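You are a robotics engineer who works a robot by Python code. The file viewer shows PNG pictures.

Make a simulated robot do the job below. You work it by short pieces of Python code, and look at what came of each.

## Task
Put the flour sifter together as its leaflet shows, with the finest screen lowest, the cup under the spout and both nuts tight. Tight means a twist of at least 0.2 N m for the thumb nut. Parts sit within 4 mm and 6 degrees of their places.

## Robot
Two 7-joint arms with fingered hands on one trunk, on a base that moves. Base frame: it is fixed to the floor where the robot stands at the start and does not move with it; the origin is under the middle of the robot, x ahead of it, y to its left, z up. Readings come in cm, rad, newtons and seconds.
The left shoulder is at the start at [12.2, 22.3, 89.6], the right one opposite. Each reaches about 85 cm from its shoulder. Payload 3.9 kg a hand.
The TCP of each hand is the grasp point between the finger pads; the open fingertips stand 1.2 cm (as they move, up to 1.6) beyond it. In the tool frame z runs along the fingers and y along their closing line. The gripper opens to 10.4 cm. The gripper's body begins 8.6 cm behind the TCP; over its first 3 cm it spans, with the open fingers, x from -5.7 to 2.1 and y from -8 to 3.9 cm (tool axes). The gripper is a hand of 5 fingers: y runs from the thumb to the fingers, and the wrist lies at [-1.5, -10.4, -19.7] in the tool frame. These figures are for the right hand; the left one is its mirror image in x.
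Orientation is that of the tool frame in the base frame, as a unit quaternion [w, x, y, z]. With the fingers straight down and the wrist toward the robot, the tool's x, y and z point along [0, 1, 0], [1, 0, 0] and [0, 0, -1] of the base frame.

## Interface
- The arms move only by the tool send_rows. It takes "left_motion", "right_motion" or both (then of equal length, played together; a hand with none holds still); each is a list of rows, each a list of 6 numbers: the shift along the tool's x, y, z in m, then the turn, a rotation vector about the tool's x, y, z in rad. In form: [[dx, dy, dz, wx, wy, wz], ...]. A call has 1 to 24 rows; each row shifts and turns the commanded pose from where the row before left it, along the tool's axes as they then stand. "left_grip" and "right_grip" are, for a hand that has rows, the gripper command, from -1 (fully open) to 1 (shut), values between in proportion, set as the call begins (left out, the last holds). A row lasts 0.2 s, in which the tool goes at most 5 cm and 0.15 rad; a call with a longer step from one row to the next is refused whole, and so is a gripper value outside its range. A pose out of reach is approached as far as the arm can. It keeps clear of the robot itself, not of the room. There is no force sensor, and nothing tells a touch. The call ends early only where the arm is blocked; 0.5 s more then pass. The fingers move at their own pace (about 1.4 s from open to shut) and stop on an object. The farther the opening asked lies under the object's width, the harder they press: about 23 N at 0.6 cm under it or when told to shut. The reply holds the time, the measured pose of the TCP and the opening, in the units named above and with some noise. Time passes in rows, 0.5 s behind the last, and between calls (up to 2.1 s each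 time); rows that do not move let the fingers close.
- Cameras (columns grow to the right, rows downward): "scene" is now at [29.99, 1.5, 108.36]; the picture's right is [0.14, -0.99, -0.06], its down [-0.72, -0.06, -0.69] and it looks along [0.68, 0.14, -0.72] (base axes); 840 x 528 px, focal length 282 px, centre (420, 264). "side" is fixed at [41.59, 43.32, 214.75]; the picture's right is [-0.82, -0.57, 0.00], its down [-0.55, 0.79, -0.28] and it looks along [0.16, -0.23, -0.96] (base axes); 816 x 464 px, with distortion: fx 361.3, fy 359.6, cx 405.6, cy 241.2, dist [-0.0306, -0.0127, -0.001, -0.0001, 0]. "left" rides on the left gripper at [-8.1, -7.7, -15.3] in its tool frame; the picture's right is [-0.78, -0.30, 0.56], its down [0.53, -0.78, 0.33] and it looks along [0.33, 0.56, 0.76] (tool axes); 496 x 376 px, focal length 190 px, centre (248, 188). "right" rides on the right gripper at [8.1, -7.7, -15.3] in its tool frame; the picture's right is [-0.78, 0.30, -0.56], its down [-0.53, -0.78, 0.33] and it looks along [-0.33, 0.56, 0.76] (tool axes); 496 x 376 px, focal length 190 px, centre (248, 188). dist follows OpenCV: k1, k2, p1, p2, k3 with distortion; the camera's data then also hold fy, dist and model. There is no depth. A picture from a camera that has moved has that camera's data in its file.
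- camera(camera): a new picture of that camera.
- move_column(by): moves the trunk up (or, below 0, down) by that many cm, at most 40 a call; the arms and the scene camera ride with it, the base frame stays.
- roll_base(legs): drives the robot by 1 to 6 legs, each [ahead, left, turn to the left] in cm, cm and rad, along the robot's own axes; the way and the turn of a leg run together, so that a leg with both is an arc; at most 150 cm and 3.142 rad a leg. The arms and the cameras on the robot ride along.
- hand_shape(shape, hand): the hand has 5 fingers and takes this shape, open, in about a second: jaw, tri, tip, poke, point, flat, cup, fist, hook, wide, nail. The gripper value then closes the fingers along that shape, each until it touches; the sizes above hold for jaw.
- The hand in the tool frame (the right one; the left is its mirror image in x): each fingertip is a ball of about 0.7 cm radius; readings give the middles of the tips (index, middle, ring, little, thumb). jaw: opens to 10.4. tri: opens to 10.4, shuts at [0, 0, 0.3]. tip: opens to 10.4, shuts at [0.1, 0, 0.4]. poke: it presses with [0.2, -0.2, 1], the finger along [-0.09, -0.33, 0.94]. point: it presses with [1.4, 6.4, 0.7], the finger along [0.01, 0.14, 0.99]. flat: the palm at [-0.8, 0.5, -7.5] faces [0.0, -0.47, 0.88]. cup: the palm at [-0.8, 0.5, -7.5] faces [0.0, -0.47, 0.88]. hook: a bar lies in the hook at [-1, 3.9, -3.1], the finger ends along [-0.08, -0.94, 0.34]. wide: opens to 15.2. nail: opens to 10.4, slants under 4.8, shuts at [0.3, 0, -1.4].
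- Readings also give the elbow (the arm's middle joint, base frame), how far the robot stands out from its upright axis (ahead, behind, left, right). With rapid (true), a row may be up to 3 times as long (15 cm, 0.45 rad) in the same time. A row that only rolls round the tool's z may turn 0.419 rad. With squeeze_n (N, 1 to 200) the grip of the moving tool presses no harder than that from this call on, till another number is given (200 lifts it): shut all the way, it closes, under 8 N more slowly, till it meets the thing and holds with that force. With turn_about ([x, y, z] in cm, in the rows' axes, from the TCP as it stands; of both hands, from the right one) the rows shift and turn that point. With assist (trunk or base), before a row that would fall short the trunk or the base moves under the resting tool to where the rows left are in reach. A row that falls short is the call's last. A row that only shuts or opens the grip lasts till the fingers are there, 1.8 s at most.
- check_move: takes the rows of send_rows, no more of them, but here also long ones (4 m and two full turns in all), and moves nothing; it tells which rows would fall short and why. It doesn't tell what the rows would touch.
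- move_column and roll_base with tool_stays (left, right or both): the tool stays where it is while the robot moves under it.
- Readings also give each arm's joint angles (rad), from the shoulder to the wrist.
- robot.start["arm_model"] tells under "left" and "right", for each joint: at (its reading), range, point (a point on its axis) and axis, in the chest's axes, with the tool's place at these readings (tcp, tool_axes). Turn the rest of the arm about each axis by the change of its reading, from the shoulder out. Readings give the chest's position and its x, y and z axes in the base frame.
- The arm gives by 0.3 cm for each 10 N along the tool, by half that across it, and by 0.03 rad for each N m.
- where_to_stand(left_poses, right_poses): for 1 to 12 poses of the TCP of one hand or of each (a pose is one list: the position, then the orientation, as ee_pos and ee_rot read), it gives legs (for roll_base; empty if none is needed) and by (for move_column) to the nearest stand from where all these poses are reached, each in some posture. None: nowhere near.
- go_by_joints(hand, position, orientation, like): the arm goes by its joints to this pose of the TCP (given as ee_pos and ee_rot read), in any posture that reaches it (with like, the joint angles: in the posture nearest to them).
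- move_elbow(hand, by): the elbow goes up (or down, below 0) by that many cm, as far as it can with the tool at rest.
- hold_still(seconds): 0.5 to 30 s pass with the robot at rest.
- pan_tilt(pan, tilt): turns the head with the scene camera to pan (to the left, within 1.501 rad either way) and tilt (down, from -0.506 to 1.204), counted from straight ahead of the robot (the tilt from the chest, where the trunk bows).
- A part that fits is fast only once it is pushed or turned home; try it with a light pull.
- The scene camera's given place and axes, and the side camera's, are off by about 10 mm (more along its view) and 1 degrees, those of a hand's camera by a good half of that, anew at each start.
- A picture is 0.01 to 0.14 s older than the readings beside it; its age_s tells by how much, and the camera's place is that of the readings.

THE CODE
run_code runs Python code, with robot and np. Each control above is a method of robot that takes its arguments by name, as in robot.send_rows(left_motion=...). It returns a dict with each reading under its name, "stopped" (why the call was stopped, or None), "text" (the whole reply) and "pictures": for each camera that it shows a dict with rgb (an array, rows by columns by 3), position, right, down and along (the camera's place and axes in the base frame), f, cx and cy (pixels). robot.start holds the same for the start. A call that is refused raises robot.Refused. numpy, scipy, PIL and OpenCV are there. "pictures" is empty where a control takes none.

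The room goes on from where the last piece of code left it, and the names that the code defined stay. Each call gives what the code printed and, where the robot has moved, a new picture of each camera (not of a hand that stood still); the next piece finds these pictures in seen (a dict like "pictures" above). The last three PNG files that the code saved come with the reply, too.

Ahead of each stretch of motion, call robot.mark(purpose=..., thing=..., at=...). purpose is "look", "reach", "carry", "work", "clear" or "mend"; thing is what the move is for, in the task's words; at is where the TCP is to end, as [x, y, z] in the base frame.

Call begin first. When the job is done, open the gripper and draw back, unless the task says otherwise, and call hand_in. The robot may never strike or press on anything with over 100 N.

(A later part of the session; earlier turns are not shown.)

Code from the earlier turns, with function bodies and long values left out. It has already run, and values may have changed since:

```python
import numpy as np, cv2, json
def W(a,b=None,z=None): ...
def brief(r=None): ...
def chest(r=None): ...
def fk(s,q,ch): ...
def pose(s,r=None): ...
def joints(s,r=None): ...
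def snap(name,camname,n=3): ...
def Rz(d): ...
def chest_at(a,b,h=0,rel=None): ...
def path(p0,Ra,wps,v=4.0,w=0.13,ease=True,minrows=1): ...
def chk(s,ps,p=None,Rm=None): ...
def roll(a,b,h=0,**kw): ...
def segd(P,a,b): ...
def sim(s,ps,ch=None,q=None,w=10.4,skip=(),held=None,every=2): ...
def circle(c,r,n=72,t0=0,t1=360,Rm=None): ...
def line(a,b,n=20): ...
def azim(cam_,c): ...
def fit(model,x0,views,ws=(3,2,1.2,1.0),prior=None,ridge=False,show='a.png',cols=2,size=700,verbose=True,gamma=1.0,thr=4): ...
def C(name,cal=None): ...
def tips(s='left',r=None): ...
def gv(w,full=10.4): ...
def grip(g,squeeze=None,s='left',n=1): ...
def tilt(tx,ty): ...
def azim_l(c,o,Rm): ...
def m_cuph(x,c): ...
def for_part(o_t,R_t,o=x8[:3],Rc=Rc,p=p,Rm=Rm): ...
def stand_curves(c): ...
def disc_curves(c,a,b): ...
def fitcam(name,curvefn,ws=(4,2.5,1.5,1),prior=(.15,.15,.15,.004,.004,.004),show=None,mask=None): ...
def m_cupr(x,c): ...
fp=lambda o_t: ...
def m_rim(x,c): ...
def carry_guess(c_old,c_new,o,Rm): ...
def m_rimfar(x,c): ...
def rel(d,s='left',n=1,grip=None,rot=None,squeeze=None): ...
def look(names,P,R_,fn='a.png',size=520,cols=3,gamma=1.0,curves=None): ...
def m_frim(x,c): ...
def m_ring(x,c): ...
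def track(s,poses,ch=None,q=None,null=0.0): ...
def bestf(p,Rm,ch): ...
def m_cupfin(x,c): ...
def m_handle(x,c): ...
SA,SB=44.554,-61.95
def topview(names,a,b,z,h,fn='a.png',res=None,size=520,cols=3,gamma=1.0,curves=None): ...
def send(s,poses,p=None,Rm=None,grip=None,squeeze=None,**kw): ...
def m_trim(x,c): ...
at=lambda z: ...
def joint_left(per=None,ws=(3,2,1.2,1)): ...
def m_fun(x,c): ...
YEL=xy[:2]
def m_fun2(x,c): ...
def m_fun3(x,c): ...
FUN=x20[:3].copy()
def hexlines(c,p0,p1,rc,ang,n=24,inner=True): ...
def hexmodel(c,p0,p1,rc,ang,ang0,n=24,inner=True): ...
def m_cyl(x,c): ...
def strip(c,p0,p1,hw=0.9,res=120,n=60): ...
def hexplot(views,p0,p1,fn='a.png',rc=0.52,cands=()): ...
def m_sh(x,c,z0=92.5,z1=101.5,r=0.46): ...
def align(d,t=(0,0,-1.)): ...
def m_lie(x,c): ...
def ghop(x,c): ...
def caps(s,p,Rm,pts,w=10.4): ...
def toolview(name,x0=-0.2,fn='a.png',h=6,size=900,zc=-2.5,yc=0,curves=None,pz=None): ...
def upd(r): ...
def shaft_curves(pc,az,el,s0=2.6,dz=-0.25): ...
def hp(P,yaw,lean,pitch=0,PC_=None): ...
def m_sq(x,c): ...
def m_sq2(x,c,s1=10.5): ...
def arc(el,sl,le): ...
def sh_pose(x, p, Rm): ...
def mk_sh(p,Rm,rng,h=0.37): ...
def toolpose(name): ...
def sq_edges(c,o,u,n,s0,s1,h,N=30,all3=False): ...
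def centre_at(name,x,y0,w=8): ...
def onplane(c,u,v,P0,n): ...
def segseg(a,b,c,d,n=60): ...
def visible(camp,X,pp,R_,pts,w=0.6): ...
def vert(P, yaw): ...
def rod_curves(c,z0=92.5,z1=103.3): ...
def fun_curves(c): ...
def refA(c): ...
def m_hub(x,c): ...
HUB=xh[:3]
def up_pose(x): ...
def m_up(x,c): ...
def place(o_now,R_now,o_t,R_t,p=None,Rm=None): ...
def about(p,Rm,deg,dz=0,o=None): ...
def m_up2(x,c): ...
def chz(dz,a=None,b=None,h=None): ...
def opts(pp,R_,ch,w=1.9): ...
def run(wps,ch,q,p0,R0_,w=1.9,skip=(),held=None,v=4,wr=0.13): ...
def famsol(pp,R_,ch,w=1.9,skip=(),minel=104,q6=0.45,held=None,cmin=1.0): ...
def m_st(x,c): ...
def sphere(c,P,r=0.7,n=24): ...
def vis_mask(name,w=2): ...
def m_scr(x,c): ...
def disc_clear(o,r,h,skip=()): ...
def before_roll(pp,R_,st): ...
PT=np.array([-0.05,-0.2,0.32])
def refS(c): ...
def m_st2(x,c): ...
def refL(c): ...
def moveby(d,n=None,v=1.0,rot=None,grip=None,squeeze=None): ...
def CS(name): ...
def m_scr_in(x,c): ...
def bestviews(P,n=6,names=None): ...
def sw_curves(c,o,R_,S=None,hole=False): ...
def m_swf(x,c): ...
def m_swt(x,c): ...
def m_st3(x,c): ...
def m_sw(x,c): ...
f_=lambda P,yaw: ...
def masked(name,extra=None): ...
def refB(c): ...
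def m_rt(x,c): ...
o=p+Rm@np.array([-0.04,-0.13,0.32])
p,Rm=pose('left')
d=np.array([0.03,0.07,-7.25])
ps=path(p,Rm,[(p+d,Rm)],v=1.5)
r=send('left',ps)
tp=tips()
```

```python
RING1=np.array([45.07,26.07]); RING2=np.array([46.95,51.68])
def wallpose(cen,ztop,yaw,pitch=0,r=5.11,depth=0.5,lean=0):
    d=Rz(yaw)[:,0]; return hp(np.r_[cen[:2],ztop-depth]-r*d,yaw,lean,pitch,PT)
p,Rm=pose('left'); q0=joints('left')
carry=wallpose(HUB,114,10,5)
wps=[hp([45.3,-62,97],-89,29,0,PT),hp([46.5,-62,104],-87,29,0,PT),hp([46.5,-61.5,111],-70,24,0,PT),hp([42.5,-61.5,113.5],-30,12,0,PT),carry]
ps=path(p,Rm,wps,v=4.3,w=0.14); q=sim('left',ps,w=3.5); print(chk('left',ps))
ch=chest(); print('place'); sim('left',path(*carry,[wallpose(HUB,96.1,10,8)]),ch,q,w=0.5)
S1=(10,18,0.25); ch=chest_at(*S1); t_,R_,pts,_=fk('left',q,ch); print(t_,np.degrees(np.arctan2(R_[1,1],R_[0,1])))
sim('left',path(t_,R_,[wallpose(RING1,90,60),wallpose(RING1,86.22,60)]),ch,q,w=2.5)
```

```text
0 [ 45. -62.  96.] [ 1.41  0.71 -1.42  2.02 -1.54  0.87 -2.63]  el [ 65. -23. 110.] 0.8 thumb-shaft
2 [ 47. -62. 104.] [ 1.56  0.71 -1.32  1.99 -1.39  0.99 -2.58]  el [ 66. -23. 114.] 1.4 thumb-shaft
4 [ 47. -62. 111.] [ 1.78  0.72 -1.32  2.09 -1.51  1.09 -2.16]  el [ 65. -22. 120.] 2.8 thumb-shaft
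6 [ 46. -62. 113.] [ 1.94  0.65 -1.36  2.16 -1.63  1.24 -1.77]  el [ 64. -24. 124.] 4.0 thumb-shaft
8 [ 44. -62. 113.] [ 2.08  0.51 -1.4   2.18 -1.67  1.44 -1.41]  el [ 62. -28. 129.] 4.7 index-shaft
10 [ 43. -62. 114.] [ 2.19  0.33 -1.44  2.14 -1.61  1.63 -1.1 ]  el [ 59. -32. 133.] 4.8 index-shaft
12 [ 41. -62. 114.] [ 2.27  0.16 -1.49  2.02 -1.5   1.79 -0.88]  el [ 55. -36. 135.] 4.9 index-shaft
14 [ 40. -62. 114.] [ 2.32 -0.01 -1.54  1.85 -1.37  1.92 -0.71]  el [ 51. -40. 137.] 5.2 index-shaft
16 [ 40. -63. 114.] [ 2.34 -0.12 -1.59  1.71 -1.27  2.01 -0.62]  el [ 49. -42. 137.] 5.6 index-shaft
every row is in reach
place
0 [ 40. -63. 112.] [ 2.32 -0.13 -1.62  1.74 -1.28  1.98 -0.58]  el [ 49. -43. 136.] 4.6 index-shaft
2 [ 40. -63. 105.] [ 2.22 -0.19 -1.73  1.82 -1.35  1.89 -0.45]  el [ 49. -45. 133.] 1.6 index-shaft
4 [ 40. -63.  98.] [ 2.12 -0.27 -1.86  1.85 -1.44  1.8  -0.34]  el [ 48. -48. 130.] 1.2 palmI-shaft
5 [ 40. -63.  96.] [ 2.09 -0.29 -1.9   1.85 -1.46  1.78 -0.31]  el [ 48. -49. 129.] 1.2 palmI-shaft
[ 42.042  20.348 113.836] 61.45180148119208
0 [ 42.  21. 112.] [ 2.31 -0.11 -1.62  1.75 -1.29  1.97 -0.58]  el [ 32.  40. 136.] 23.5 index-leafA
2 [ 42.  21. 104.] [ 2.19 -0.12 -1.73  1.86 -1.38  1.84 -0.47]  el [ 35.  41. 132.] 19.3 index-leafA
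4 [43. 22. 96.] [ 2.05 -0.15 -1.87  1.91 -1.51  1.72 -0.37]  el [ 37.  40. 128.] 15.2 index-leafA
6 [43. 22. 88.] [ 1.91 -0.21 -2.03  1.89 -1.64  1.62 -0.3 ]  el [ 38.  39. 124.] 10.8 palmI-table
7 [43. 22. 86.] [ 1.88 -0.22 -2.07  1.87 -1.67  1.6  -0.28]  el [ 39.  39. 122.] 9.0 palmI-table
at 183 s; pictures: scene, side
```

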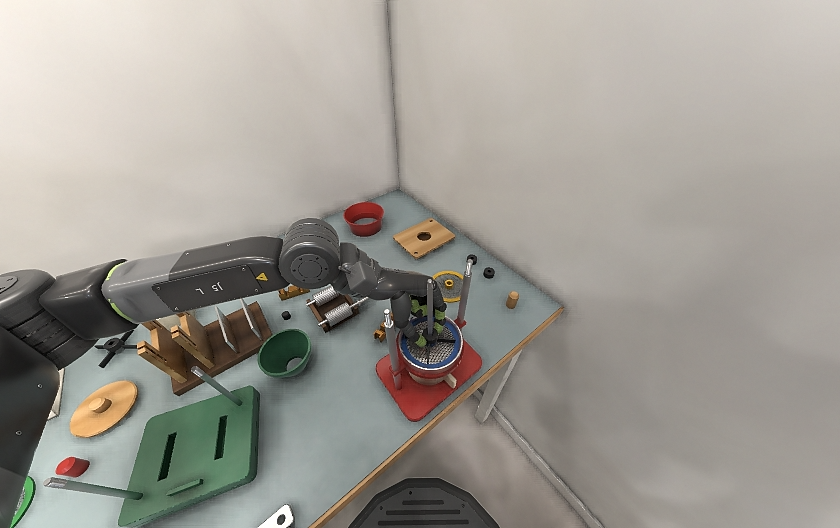

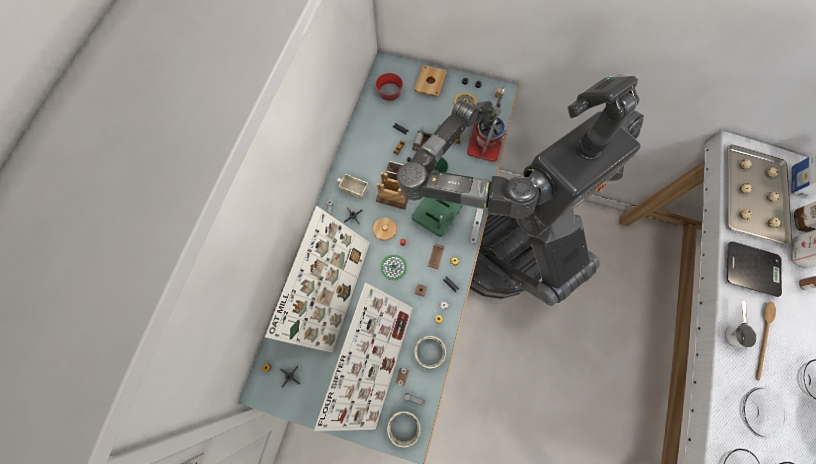

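```python
c_=C('s62'); ch0=chest(); CAMREL=ch0[1].T@(c_['position']-ch0[0])
def nvis(camp,P,pp,R_,pts,w=0.5):
    cp=caps('left',pp,R_,pts,w); n=0
    for X in P:
        L=X+(camp-X)*np.linspace(0.02,1,40)[:,None]
        if all(segd(L,a,b).min()>(r_*0.8 if k in('upper','fore') else r_) for k,(a,b,r_) in cp.items()): n+=1
    return n
RP=circle([HUB[0],HUB[1],96],5.3,13)[:-1]
for dz in (0,8):
 for st in [(17.8,-39.2,-0.65),(10,-39,-0.65),(4,-39,-0.65),(10,-47,-0.65),(4,-47,-0.65),(10,-47,-0.3),(17,-47,-0.3),(10,-30,-0.65),(4,-39,-1.0),(17,-47,0)]:
  for yaw in (-5,12):
    ch=chz(dz,*st); s1=famsol(*wallpose(HUB,113,yaw,6),ch,w=0.5,cmin=0); P=wallpose(HUB,97,yaw,8); s2=famsol(*P,ch,w=0.5,cmin=0)
    if s1 and s2:
        pts=fk('left',s2[1],ch)[2]; print(dz,st,yaw,s1[0],s2[0],s2[1],s2[2],s2[3],'vis',nvis(ch[0]+ch[1]@CAMREL,RP,*P,pts))
```

```text
0 (17.8, -39.2, -0.65) -5 0.35 0.2 [ 2.06 -0.19 -1.83  2.04 -1.64  1.8  -0.43] [ 51. -47. 128.] 1.2 palmI-shaft vis 0
0 (17.8, -39.2, -0.65) 12 0.23 0.13 [ 2.06 -0.27 -1.86  1.82 -1.46  1.85 -0.31] [ 49. -49. 128.] 1.2 palmI-shaft vis 6
0 (10, -39, -0.65) -5 0.4 0.36 [ 2.13 -0.01 -1.97  2.05 -1.73  1.65 -0.58] [ 47. -42. 131.] 1.2 palmI-shaft vis 2
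0 (10, -39, -0.65) 12 0.33 0.28 [ 2.12 -0.12 -1.99  1.84 -1.53  1.72 -0.47] [ 44. -45. 130.] 1.2 palmI-shaft vis 7
0 (4, -39, -0.65) -5 0.44 0.47 [ 2.17  0.09 -2.09  2.02 -1.79  1.52 -0.71] [ 42. -39. 132.] 1.2 palmI-shaft vis 2
0 (4, -39, -0.65) 12 0.39 0.37 [ 2.15 -0.03 -2.1   1.81 -1.59  1.62 -0.59] [ 40. -42. 131.] 1.2 palmI-shaft vis 6
0 (10, -47, -0.65) -5 0.32 0.17 [ 2.68 -0.22 -2.28  2.35 -1.51  1.03 -0.39] [ 33. -48. 142.] 1.2 palmI-shaft vis 0
0 (10, -47, -0.65) 12 0.32 0.36 [ 2.23 -0.01 -2.03  2.15 -1.48  1.64 -0.3 ] [ 45. -49. 133.] 1.2 palmI-shaft vis 4
0 (4, -47, -0.65) -5 0.36 0.2 [ 2.08  0.33 -2.    2.31 -1.9   1.71 -0.64] [ 47. -41. 129.] 1.2 palmI-shaft vis 0
0 (4, -47, -0.65) 12 0.34 0.39 [ 2.27  0.09 -2.17  2.12 -1.57  1.54 -0.44] [ 41. -46. 134.] 1.2 palmI-shaft vis 4
0 (10, -47, -0.3) -5 0.44 0.33 [ 2.05 -0.07 -1.84  2.16 -1.89  1.68 -0.7 ] [ 46. -40. 128.] 1.2 palmI-shaft vis 0
0 (10, -47, -0.3) 12 0.33 0.21 [ 2.04 -0.19 -1.84  1.96 -1.71  1.78 -0.54] [ 44. -43. 128.] 1.2 palmI-shaft vis 2
0 (17, -47, -0.3) -5 0.37 0.16 [ 2.   -0.23 -1.73  2.2  -1.8   1.84 -0.53] [ 51. -45. 127.] 1.2 palmI-shaft vis 0
0 (17, -47, -0.3) 12 0.24 0.07 [ 2.   -0.33 -1.73  1.99 -1.62  1.91 -0.37] [ 49. -47. 126.] 1.2 palmI-shaft vis 1
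0 (10, -30, -0.65) -5 0.3 0.26 [ 1.94 -0.13 -1.87  1.68 -1.85  1.75 -0.81] [ 46. -37. 125.] 1.2 palmI-shaft vis 4
0 (10, -30, -0.65) 12 0.15 0.14 [ 1.92 -0.26 -1.88  1.42 -1.71  1.86 -0.7 ] [ 43. -40. 124.] 1.2 palmI-shaft vis 7
0 (4, -39, -1.0) -5 0.31 0.24 [ 2.15  0.45 -2.13  2.28 -1.78  1.72 -0.51] [ 49. -44. 130.] 1.2 palmI-shaft vis 2
0 (4, -39, -1.0) 12 0.3 0.33 [ 2.21  0.3  -2.22  2.08 -1.53  1.67 -0.36] [ 45. -47. 132.] 1.2 palmI-shaft vis 6
0 (17, -47, 0) -5 0.25 0.04 [ 1.77 -0.36 -1.63  2.11 -2.06  1.97 -0.83] [ 49. -39. 120.] 1.2 palmI-shaft vis 0
8 (17.8, -39.2, -0.65) -5 0.29 0.17 [ 1.83 -0.23 -1.97  2.   -1.84  1.82 -0.35] [ 52. -49. 129.] 1.2 palmI-shaft vis 0
8 (17.8, -39.2, -0.65) 12 0.2 0.11 [ 1.78 -0.29 -1.94  1.79 -1.68  1.9  -0.23] [ 50. -50. 128.] 1.2 palmI-shaft vis 5
8 (10, -39, -0.65) -5 0.43 0.34 [ 1.91 -0.06 -2.08  2.01 -1.92  1.66 -0.49] [ 48. -45. 132.] 1.2 palmI-shaft vis 0
8 (10, -39, -0.65) 12 0.32 0.24 [ 1.86 -0.13 -2.04  1.8  -1.74  1.77 -0.38] [ 46. -47. 130.] 1.2 palmI-shaft vis 5
8 (4, -39, -0.65) -5 0.52 0.4 [ 1.9   0.09 -2.12  1.98 -2.02  1.6  -0.63] [ 45. -41. 131.] 1.2 palmI-shaft vis 0
8 (4, -39, -0.65) 12 0.4 0.34 [ 1.9  -0.03 -2.12  1.77 -1.79  1.66 -0.5 ] [ 42. -44. 131.] 1.2 palmI-shaft vis 6
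8 (10, -47, -0.65) -5 0.21 0.21 [ 1.96  0.03 -2.15  2.3  -1.94  1.68 -0.29] [ 49. -50. 133.] 1.2 palmI-shaft vis 0
8 (10, -47, -0.65) 12 0.39 0.33 [ 1.99 -0.07 -2.14  2.11 -1.68  1.65 -0.17] [ 47. -53. 134.] 1.2 palmI-shaft vis 3
8 (4, -47, -0.65) -5 0.25 0.24 [ 2.03  0.16 -2.27  2.27 -2.04  1.54 -0.43] [ 45. -46. 135.] 1.2 palmI-shaft vis 0
8 (4, -47, -0.65) 12 0.43 0.37 [ 1.98  0.09 -2.2   2.08 -1.8   1.63 -0.32] [ 44. -49. 134.] 1.2 palmI-shaft vis 4
8 (10, -47, -0.3) -5 0.4 0.27 [ 1.81 -0.11 -1.98  2.12 -2.12  1.73 -0.64] [ 47. -41. 129.] 1.2 palmI-shaft vis 0
8 (10, -47, -0.3) 12 0.27 0.17 [ 1.82 -0.23 -1.97  1.92 -1.9   1.79 -0.47] [ 45. -45. 129.] 1.2 palmI-shaft vis 0
8 (17, -47, -0.3) -5 0.27 0.1 [ 1.8  -0.3  -1.94  2.16 -2.01  1.84 -0.45] [ 51. -47. 128.] 1.2 palmI-shaft vis 0
8 (17, -47, -0.3) 12 0.16 0.03 [ 1.75 -0.37 -1.9   1.95 -1.83  1.93 -0.31] [ 50. -49. 127.] 1.2 palmI-shaft vis 0
8 (10, -30, -0.65) -5 0.29 0.24 [ 1.76 -0.16 -1.96  1.64 -2.    1.72 -0.74] [ 46. -39. 127.] 1.2 palmI-shaft vis 3
8 (10, -30, -0.65) 12 0.17 0.13 [ 1.69 -0.27 -1.92  1.38 -1.9   1.86 -0.65] [ 43. -41. 125.] 1.2 palmI-shaft vis 5
8 (4, -39, -1.0) -5 0.28 0.28 [ 1.98  0.38 -2.27  2.23 -1.96  1.66 -0.37] [ 48. -48. 133.] 1.2 palmI-shaft vis 1
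8 (4, -39, -1.0) 12 0.32 0.29 [ 2.    0.26 -2.27  2.04 -1.7   1.64 -0.25] [ 46. -51. 134.] 1.2 palmI-shaft vis 6
8 (17, -47, 0) -5 0.13 0.02 [ 1.58 -0.38 -1.85  2.07 -2.28  1.94 -0.8 ] [ 49. -39. 121.] 1.2 palmI-shaft vis 3
at 183 s; pictures: none, as the robot has not moved
```

```python
HOME3=(8,-37,-0.68)
carry=before_roll(*wallpose(HUB,113,14,4),HOME3); print(carry[0])
wps=[hp([45.3,-62,97],-89,29,0,PT),hp([47.3,-62,104],-86,29,0,PT),hp([49.5,-62.5,110],-62,23,0,PT),hp([50,-64,112.3],-25,12,0,PT),carry]
ps=path(p,Rm,wps,v=4.3,w=0.145); q=sim('left',ps,w=3.8); print(chk('left',ps))
robot.mark(purpose='clear',thing='sweeper',at=W(*carry[0]).tolist())
r=grip(gv(3.8)); p,Rm=pose('left'); ps=path(p,Rm,wps,v=4.3,w=0.145)
r=send('left',ps); brief()
snap('l63','left',3); snap('s63','scene',4)
look(['l63','s63'],[44.45,-61.97,97],10,'b.png',size=750,gamma=0.8)
```

```text
[ 50.275 -64.253 112.833]
0 [ 45. -62.  96.] [ 1.41  0.71 -1.42  2.02 -1.54  0.87 -2.63]  el [ 65. -23. 110.] 0.9 thumb-shaft
2 [ 47. -62. 104.] [ 1.56  0.72 -1.32  1.98 -1.39  0.99 -2.59]  el [ 66. -22. 114.] 2.1 thumb-shaft
4 [ 49. -62. 109.] [ 1.73  0.74 -1.34  2.05 -1.54  1.06 -2.21]  el [ 65. -22. 119.] 3.0 thumb-shaft
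6 [ 50. -63. 111.] [ 1.87  0.68 -1.38  2.09 -1.69  1.21 -1.83]  el [ 65. -23. 122.] 3.9 thumb-shaft
8 [ 50. -63. 112.] [ 1.99  0.56 -1.43  2.08 -1.76  1.41 -1.52]  el [ 64. -27. 126.] 4.4 thumb-shaft
10 [ 50. -64. 113.] [ 2.08  0.41 -1.49  2.02 -1.76  1.61 -1.26]  el [ 62. -31. 129.] 4.8 thumb-shaft
12 [ 50. -64. 113.] [ 2.13  0.27 -1.54  1.9  -1.68  1.8  -1.06]  el [ 59. -34. 131.] 4.9 thumb-shaft
14 [ 50. -64. 113.] [ 2.16  0.13 -1.59  1.74 -1.58  1.96 -0.89]  el [ 57. -38. 132.] 5.2 thumb-shaft
16 [ 50. -64. 113.] [ 2.22  0.04 -1.69  1.61 -1.46  2.01 -0.79]  el [ 54. -40. 134.] 5.4 thumb-shaft
every row is in reach
width 4.02 [[0.0, 2.56, 0.41], [0.91, -0.36, -4.83], [2.5, -0.73, -5.7], [3.58, -0.78, -6.35], [0.0, -2.71, 0.27]]
t 188.3 robot a,b [ 17.789 -39.174] h -0.327 trunk [-27.0, 12.2] out [44.8, 38.5, 28.1, 40.7] head [-0.002, 0.749]
  left T [ 50.06  -64.299 112.91 ] w 4.04 tip q [2.395, 0.0, -1.861, 1.618, -1.302, 1.838, -0.815] elbowT [ 51.078 -38.956 137.61 ]
  right T [ -3.481 -60.291  34.55 ] w 10.37 jaw q [-0.237, 0.377, -0.635, 0.759, 0.429, -0.483, 0.576] elbowT [ -6.195 -62.845  85.43 ]
at 188 s; pictures: scene, left, side, b.png
```

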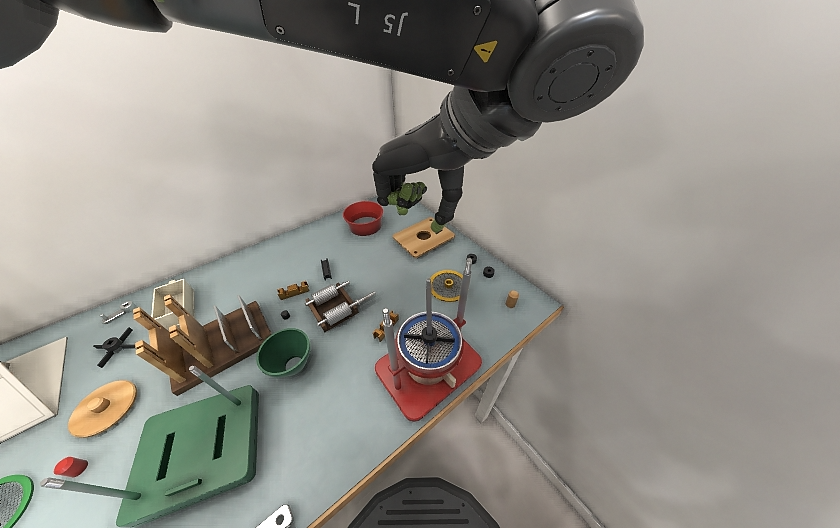

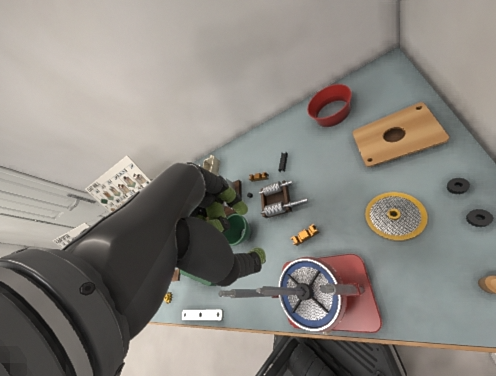

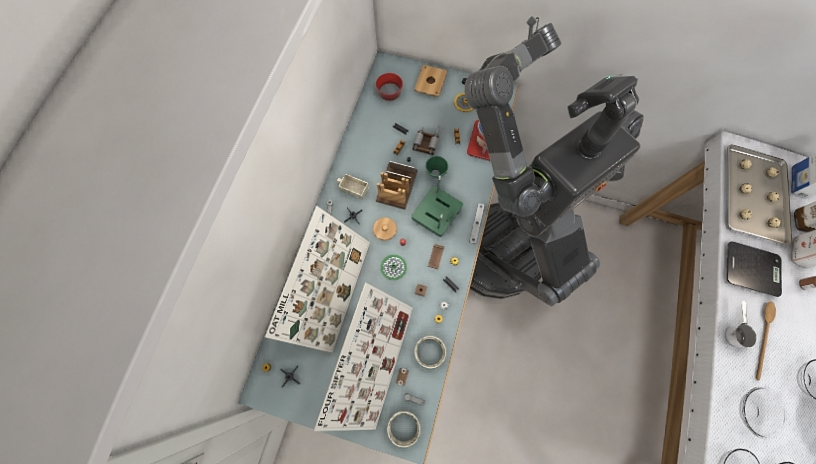

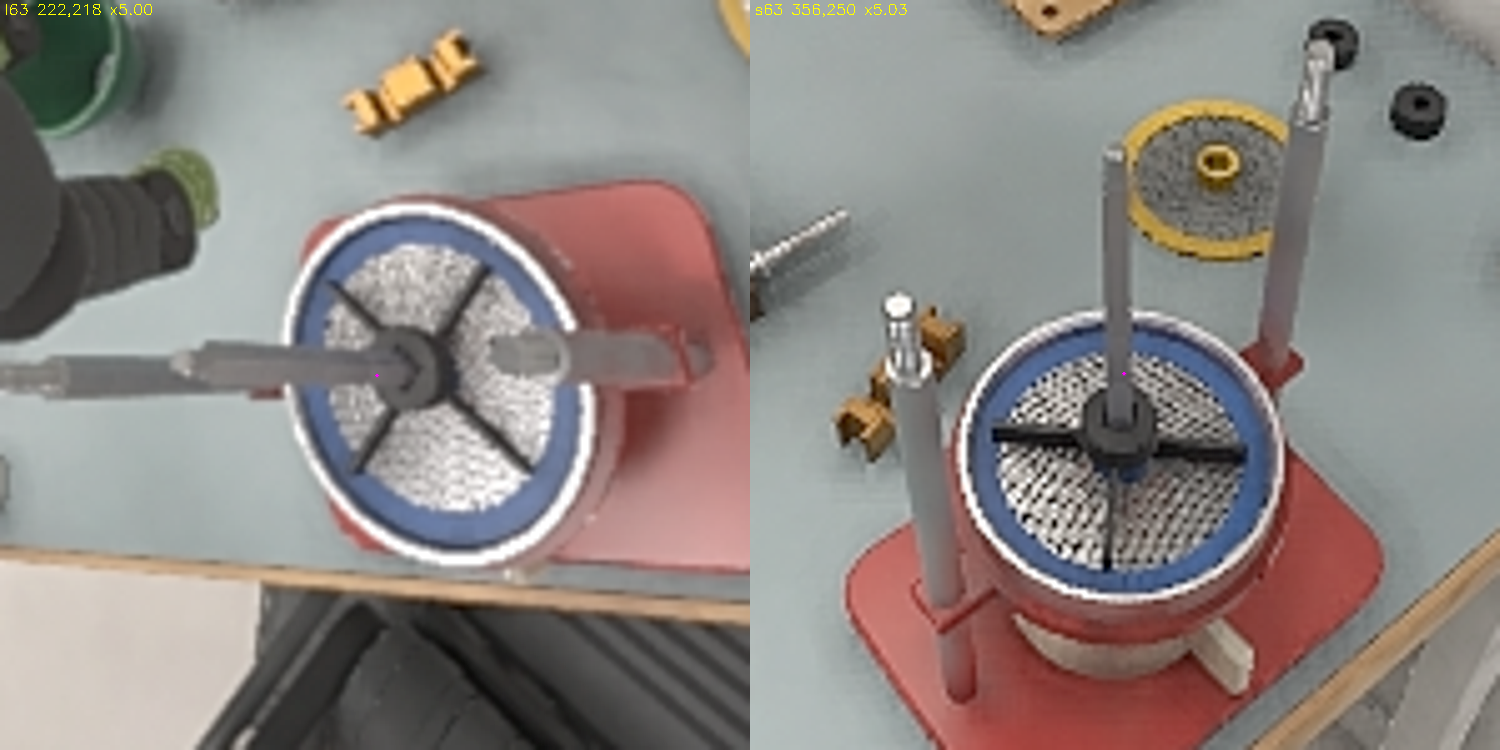

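```python
masked('l63')
def refC(c): return rod_curves(c,96,103.3)+disc_curves(c,*YEL[:2])+[line([SA-6.4,SB-7.4,83.35],[SA-6.4,SB-4,83.35],8)]
cs=CS('s63')
def m_rimtop(x,c):
    o=x[:3]; R_=tilt(x[3],x[4]); az=azim_l(c,o,R_); return [circle(o,5.3,40,az+100,az+260,R_),circle(o-1.5*R_[:,2],5.3,30,az-50,az+50,R_),circle(o-0.95*R_[:,2],4.0,50,0,360,R_)]
xf=fit(m_rimtop,list(FUN)+[0,0],[cs],ws=(2,1.2,1),prior=[.3,.3,.02,1,1],show=None)
xw=fit(m_sw,[44.46,-61.97,92.05,0,0,-46],[cs],ws=(2,1.2,1),prior=[.05,.05,.3,2,2,3],show='a.png',thr=2)
cl=fitcam('l63',lambda c:refC(c)+m_rimtop(xf,c),prior=(.2,.2,.2,.002,.002,.002),ws=(4,3,2,1.2,1))
xs_=fit(m_st3,[HUB[0],HUB[1],-1,1,-46],[cs,cl],ws=(3,2,1.2,1),prior=[.05,.05,2,2,3],thr=2,show='b.png')
print(np.r_[xs_[:2],91.67]+tilt(xs_[2],xs_[3])[:,2]*15.63)
```

```text
fit [ 44.493 -61.959  92.905   0.545   0.082] +- [0.013 0.014 0.02  0.347 0.354] res ['0.15/114']
fit [ 44.534 -61.898  92.402   0.788   0.956 -44.821] +- [0.034 0.03  0.082 0.853 0.841 0.184] res ['0.19/98']
l63 dcam [-0.003  0.158 -0.01 ] [ 0.04   0.052 -0.272] res 0.14 284
fit [ 44.497 -62.003  -1.358   0.709 -39.829] +- [0.014 0.019 0.114 0.086 0.65 ] res ['0.15/119', '0.31/118']
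[ 44.69  -61.633 107.294]
at 188 s; pictures: a.png, b.png
```

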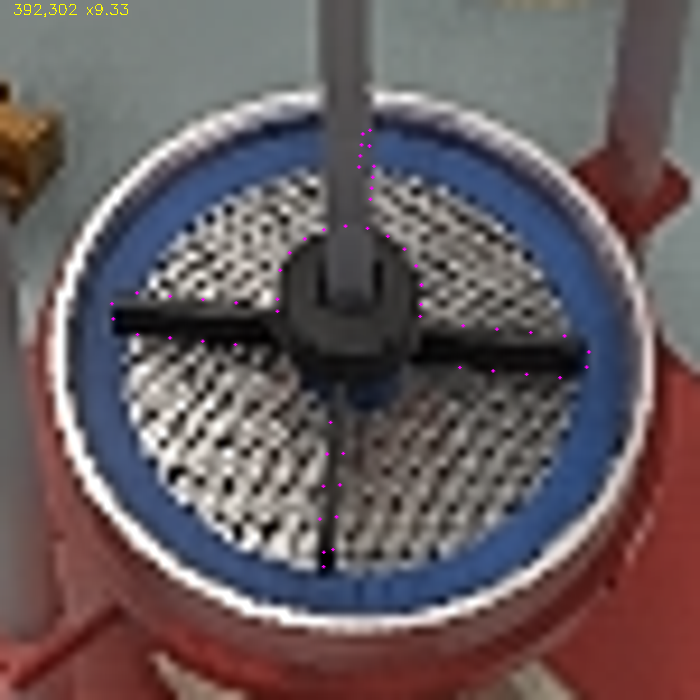

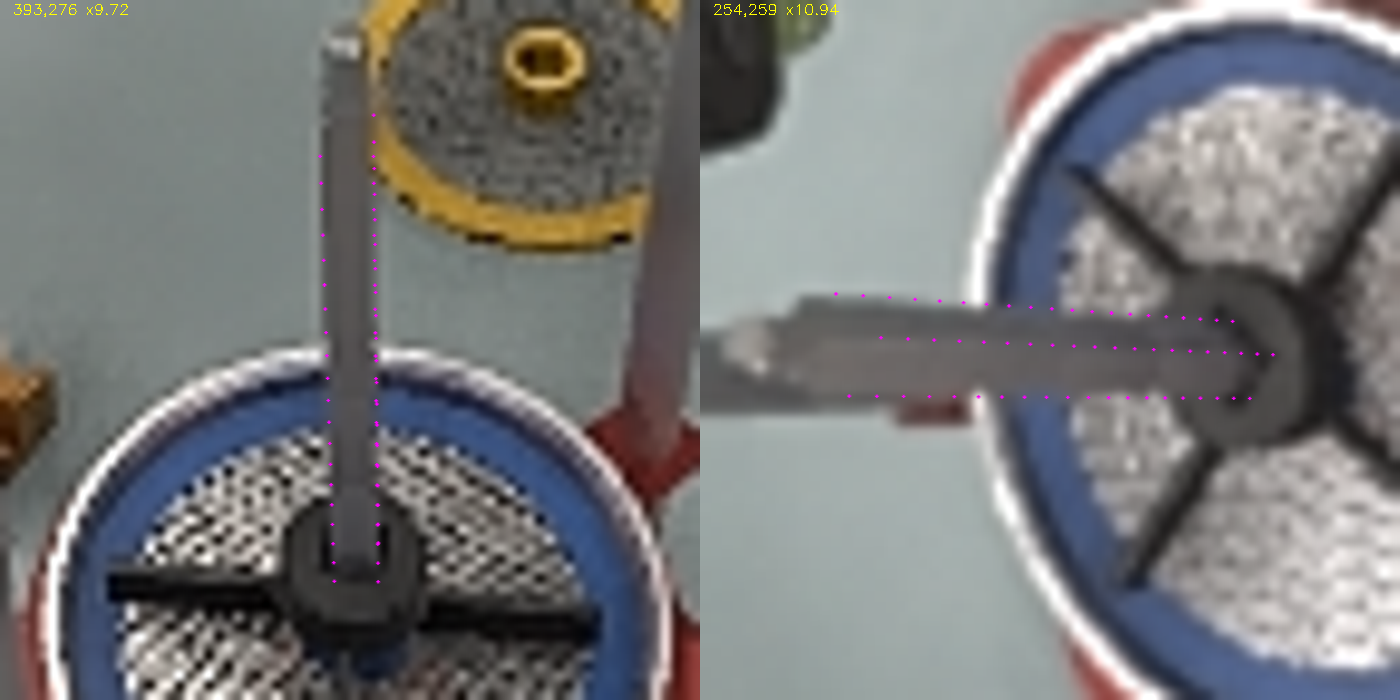

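```python
def m_c(x,c): 
    az=azim(c,x[:3]); return [circle(x[:3],x[3],40,az-70,az+70)]
x=fit(lambda x,c:[circle(x[:3],x[3],60)],[44.49,-61.96,92.0,4.0],[cs,cl],ws=(2,1.2,1),prior=[.2,.2,.4,.1],show=None)
x=fit(lambda x,c:[circle(x[:3],x[3],60)],[44.49,-61.96,92.9,5.3],[cs,cl],ws=(1.2,1),prior=[.2,.2,.4,.1],show=None)
xw=fit(m_sw,[44.5,-61.96,92.3,0,0,-45],[cs,cl],ws=(2,1.2,1),prior=[.2,.2,.3,2,2,3],show='a.png',thr=2)
look(['l62','s62'],[44.45,-61.97,93],2.5,'b.png',size=700,gamma=0.55)
```

```text
fit [ 44.513 -61.94   92.069   4.009] +- [0.009 0.01  0.022 0.007] res ['0.24/57', '0.18/56']
fit [ 44.504 -61.952  92.832   5.326] +- [0.007 0.007 0.017 0.005] res ['0.08/59', '0.07/57']
fit [ 44.573 -61.91   92.367   0.739   0.344 -44.487] +- [0.009 0.009 0.018 0.402 0.405 0.114] res ['0.23/98', '0.22/117']
at 188 s; pictures: a.png, b.png
```

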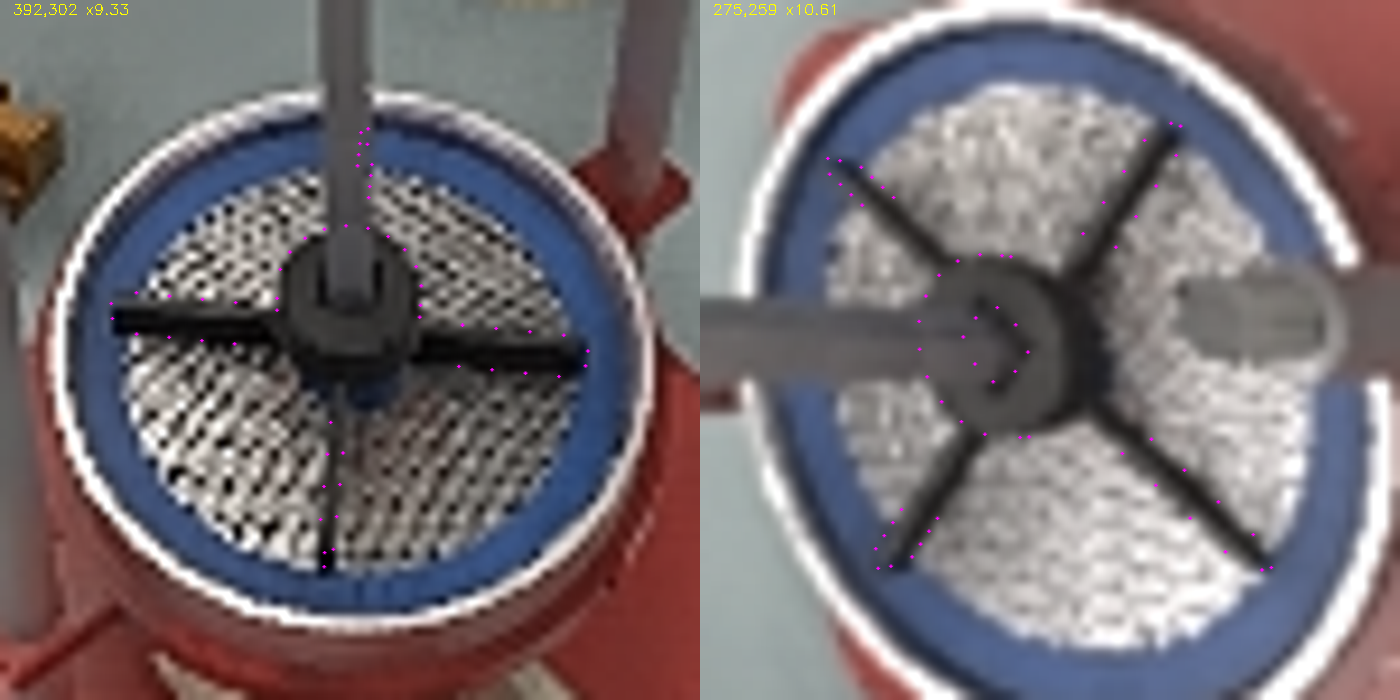

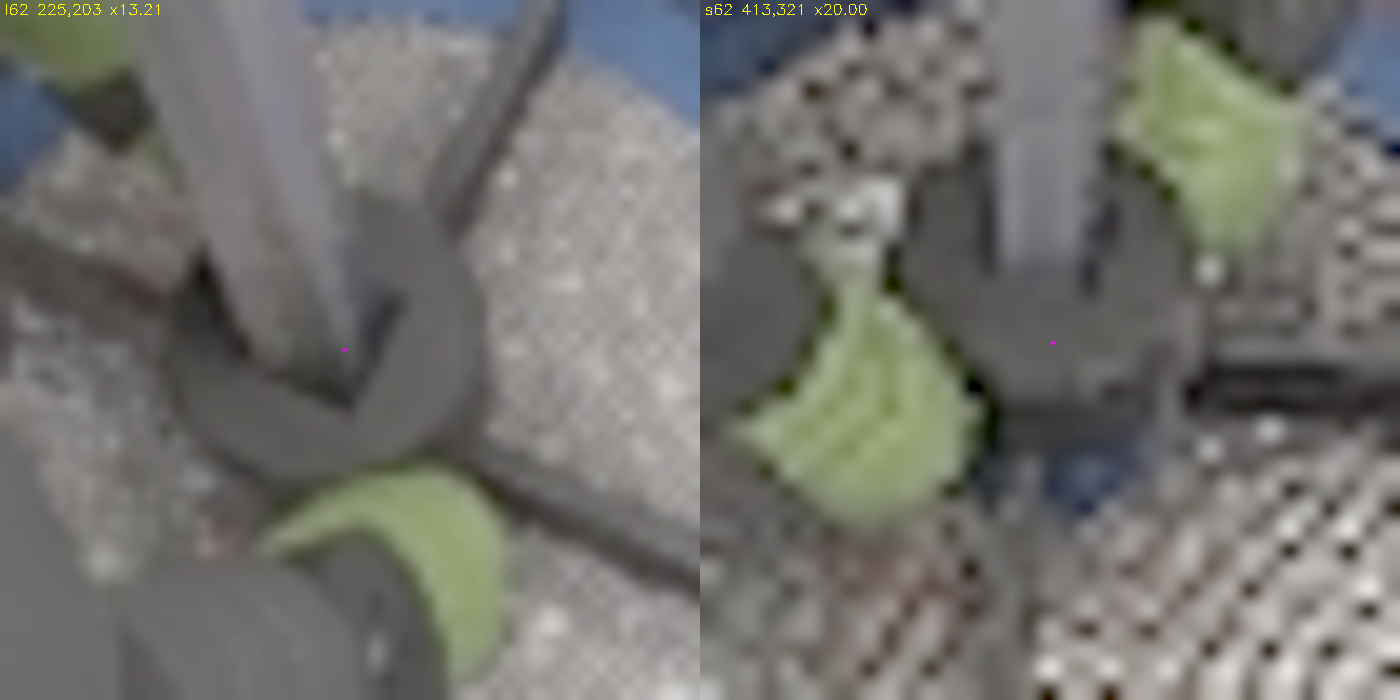

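```python
HUB=np.array([44.49,-61.96,91.67]); FUN=np.array([44.495,-61.957,92.9])
def hand_yaw(Rm): return np.degrees(np.arctan2(Rm[1,1],Rm[0,1]))
def stance_for(h,fn):
    """base (a,b,h) that brings the TCP over fn(yaw after the roll)"""
    p,Rm=pose('left'); c0=chest(); c1=chest_at(0,0,h); D=c1[1]@c0[1].T; p1=c1[0]+D@(p-c0[0]); yaw=hand_yaw(D@Rm); t=fn(yaw)
    return (float(t[0]-p1[0]),float(t[1]-p1[1]),h),yaw
S1,yaw1=stance_for(0.45,lambda y:wallpose(RING1,86.2,y)[0]); print(S1,yaw1)
robot.mark(purpose='reach',thing='ring',at=W(*wallpose(RING1,86.22,yaw1)[0]).tolist())
r=roll(*S1); brief()
snap('l64','left',3); snap('s64','scene',4)
look(['l64','s64'],[RING1[0],RING1[1],85],9,'b.png',size=750)
```

```text
(7.0216000790710495, 3.970093657249855, 0.45) 79.02503328732682
t 191.6 robot a,b [7.552 3.981] h 0.753 trunk [-26.9, 12.2] out [44.9, 38.5, 27.9, 40.8] head [-0.002, 0.749]
  left T [ 45.053  21.082 112.87 ] w 4.04 tip q [2.395, -0.003, -1.859, 1.616, -1.304, 1.838, -0.819] elbowT [ 23.227  33.534 137.71 ]
  right T [ 16.399 -24.369  34.49 ] w 10.37 jaw q [-0.236, 0.375, -0.637, 0.757, 0.431, -0.482, 0.574] elbowT [ 16.984 -28.252  85.09 ]
at 192 s; pictures: scene, right, left, side, b.png
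```

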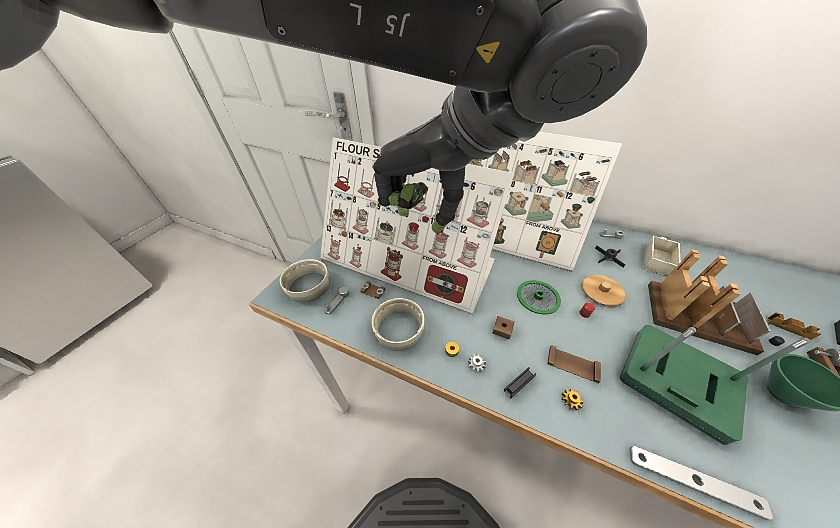

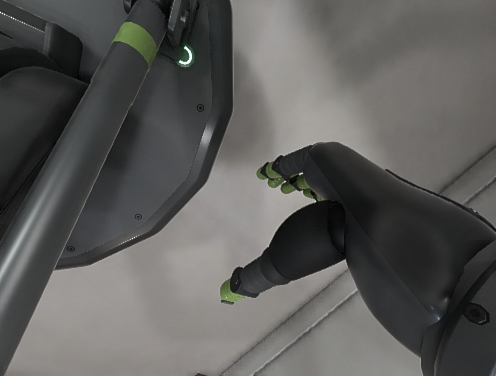

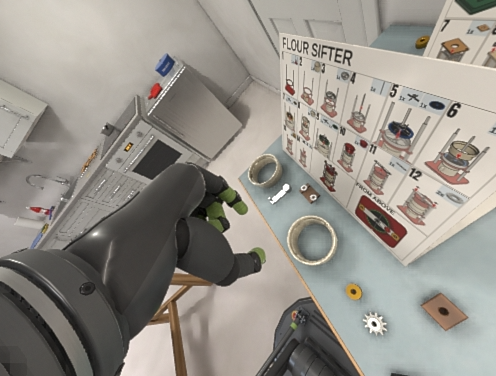

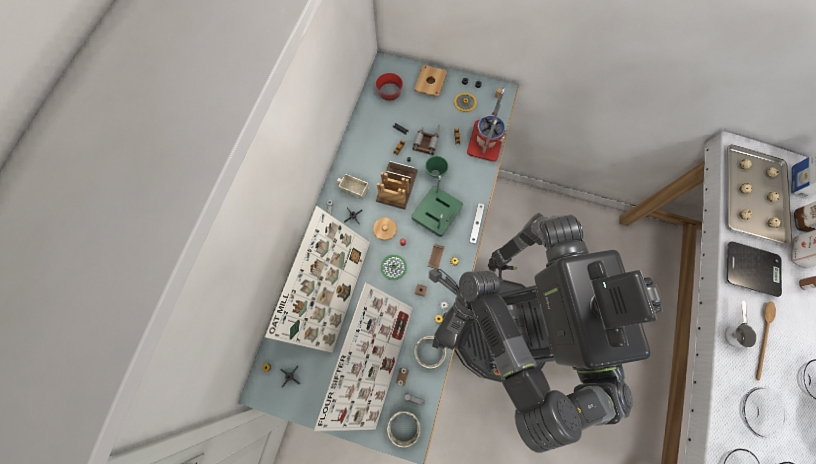

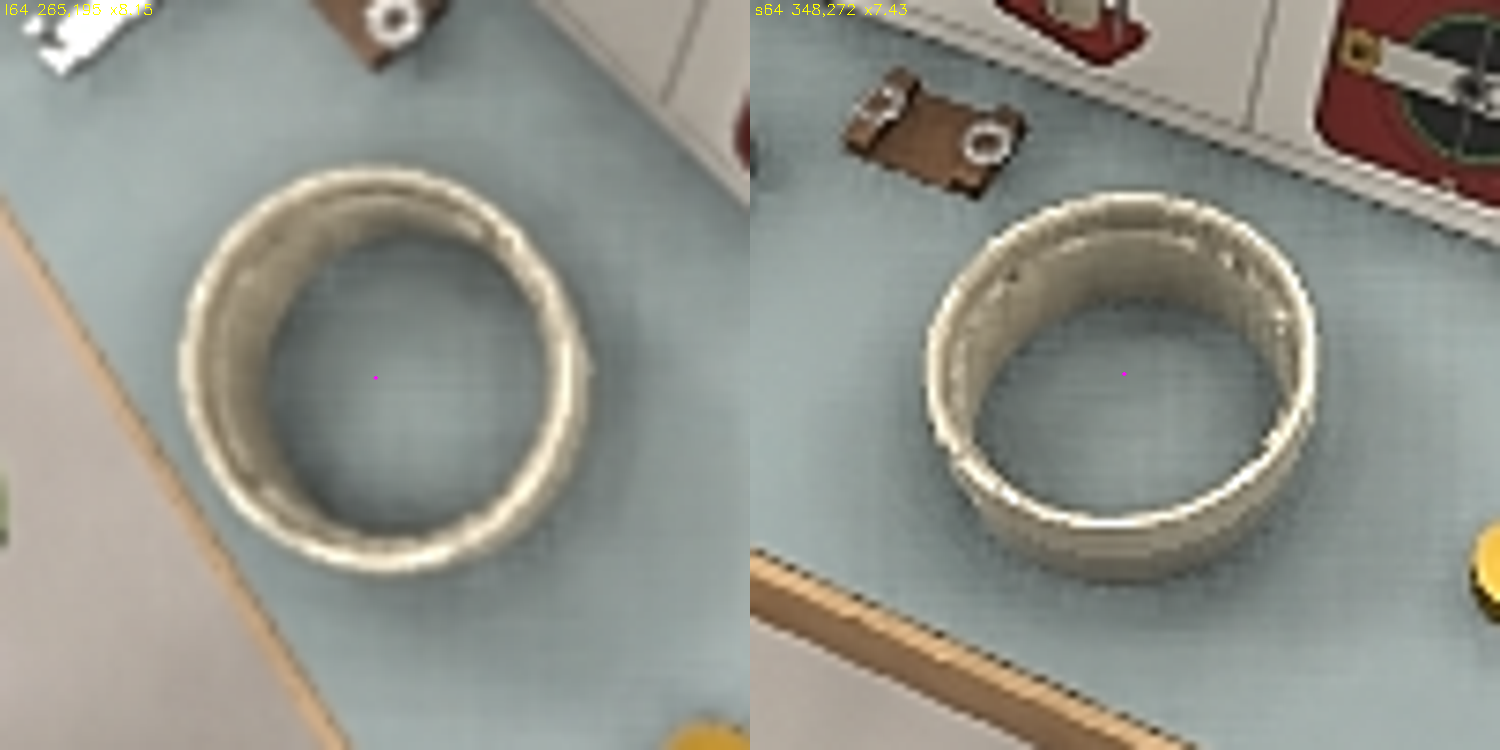

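```python
def m_rg(x,c,full=True):
    o=x[:3]; R_=tilt(x[3],x[4]); az=azim_l(c,o,R_); z=R_[:,2]   # o: centre of the top rim
    return [circle(o,5.3,50,az+100,az+260,R_),circle(o-1.5*z,5.3,30,az-55,az+55,R_),circle(o-4.1*z,4.5,30,az+135,az+225,R_),circle(o,4.98,30,az-50,az+50,R_)]
x=fit(m_rg,list(RING1)+[86.22,0,0],['s64','l64'],ws=(2.5,1.5,1),prior=[.3,.3,.02,.1,.1],show='a.png',size=600)
x=fit(m_rg,list(RING1)+[86.22,0,0],['s64'],ws=(2.5,1.5,1),prior=[.3,.3,.02,.1,.1],show=None); RING1=x[:2]
yaw1=hand_yaw(pose('left')[1]); PT0=np.array([-0.03,-0.05,0.33])
p,Rm=pose('left'); tg=wallpose(RING1,86.22+2.0,yaw1,0,depth=0)
ps=path(p,Rm,[tg],v=4.3); sim('left',ps,w=2.5)
r=send('left',ps,grip=gv(2.2),squeeze=15); brief(); tp=tips(); print(tp[[0,4]])
snap('l65','left',3); snap('s65','scene',3); masked('l65')
x=fit(m_rg,list(RING1)+[86.22,0,0],['l65'],ws=(3,2,1.2,1),prior=[.3,.3,.02,.1,.1],show='b.png')
pc=(tp[0]+tp[4])/2; d=pc[:2]-x[:2]; print(np.linalg.norm(d),np.degrees(np.arctan2(-d[1],-d[0])),hand_yaw(pose('left')[1]))
```

```text
fit [45.058 26.026 86.236  0.166 -0.153] +- [0.01  0.011 0.016 0.089 0.087] res ['0.14/137', '0.46/131']
fit [45.061 26.033 86.232  0.107 -0.169] +- [0.015 0.013 0.019 0.092 0.09 ] res ['0.15/137']
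0 [ 45.  21. 111.] [ 2.36 -0.   -1.88  1.64 -1.32  1.8  -0.79]  el [ 24.  34. 137.] 21.0 index-leafA
2 [ 45.  21. 103.] [ 2.24 -0.02 -1.97  1.74 -1.4   1.68 -0.64]  el [ 26.  34. 133.] 17.2 index-leafA
4 [44. 21. 94.] [ 2.11 -0.06 -2.07  1.78 -1.5   1.57 -0.52]  el [ 28.  34. 129.] 13.4 index-leafA
6 [44. 21. 89.] [ 2.   -0.09 -2.15  1.77 -1.59  1.5  -0.44]  el [ 30.  34. 126.] 10.8 index-leafA
t 193.4 robot a,b [7.542 3.984] h 0.753 trunk [-26.9, 12.2] out [44.2, 38.6, 28.3, 40.8] head [-0.002, 0.749]
  left T [43.728 21.185 88.62 ] w 2.11 tip q [1.888, -0.023, -2.035, 1.794, -1.688, 1.639, -0.435] elbowT [ 30.533  36.49  122.62 ]
  right T [ 16.345 -24.309  34.49 ] w 10.37 jaw q [-0.243, 0.38, -0.632, 0.771, 0.424, -0.489, 0.581] elbowT [ 16.832 -28.423  84.98 ]
[[44.07  22.941 88.163]
 [43.269 19.308 88.318]]
fit [45.171 25.999 86.224  0.103  0.001] +- [0.011 0.014 0.018 0.08  0.095] res ['0.16/90']
5.100397068832701 72.87701622527541 78.03109763449427
at 193 s; pictures: scene, left, side, a.png, b.png
```

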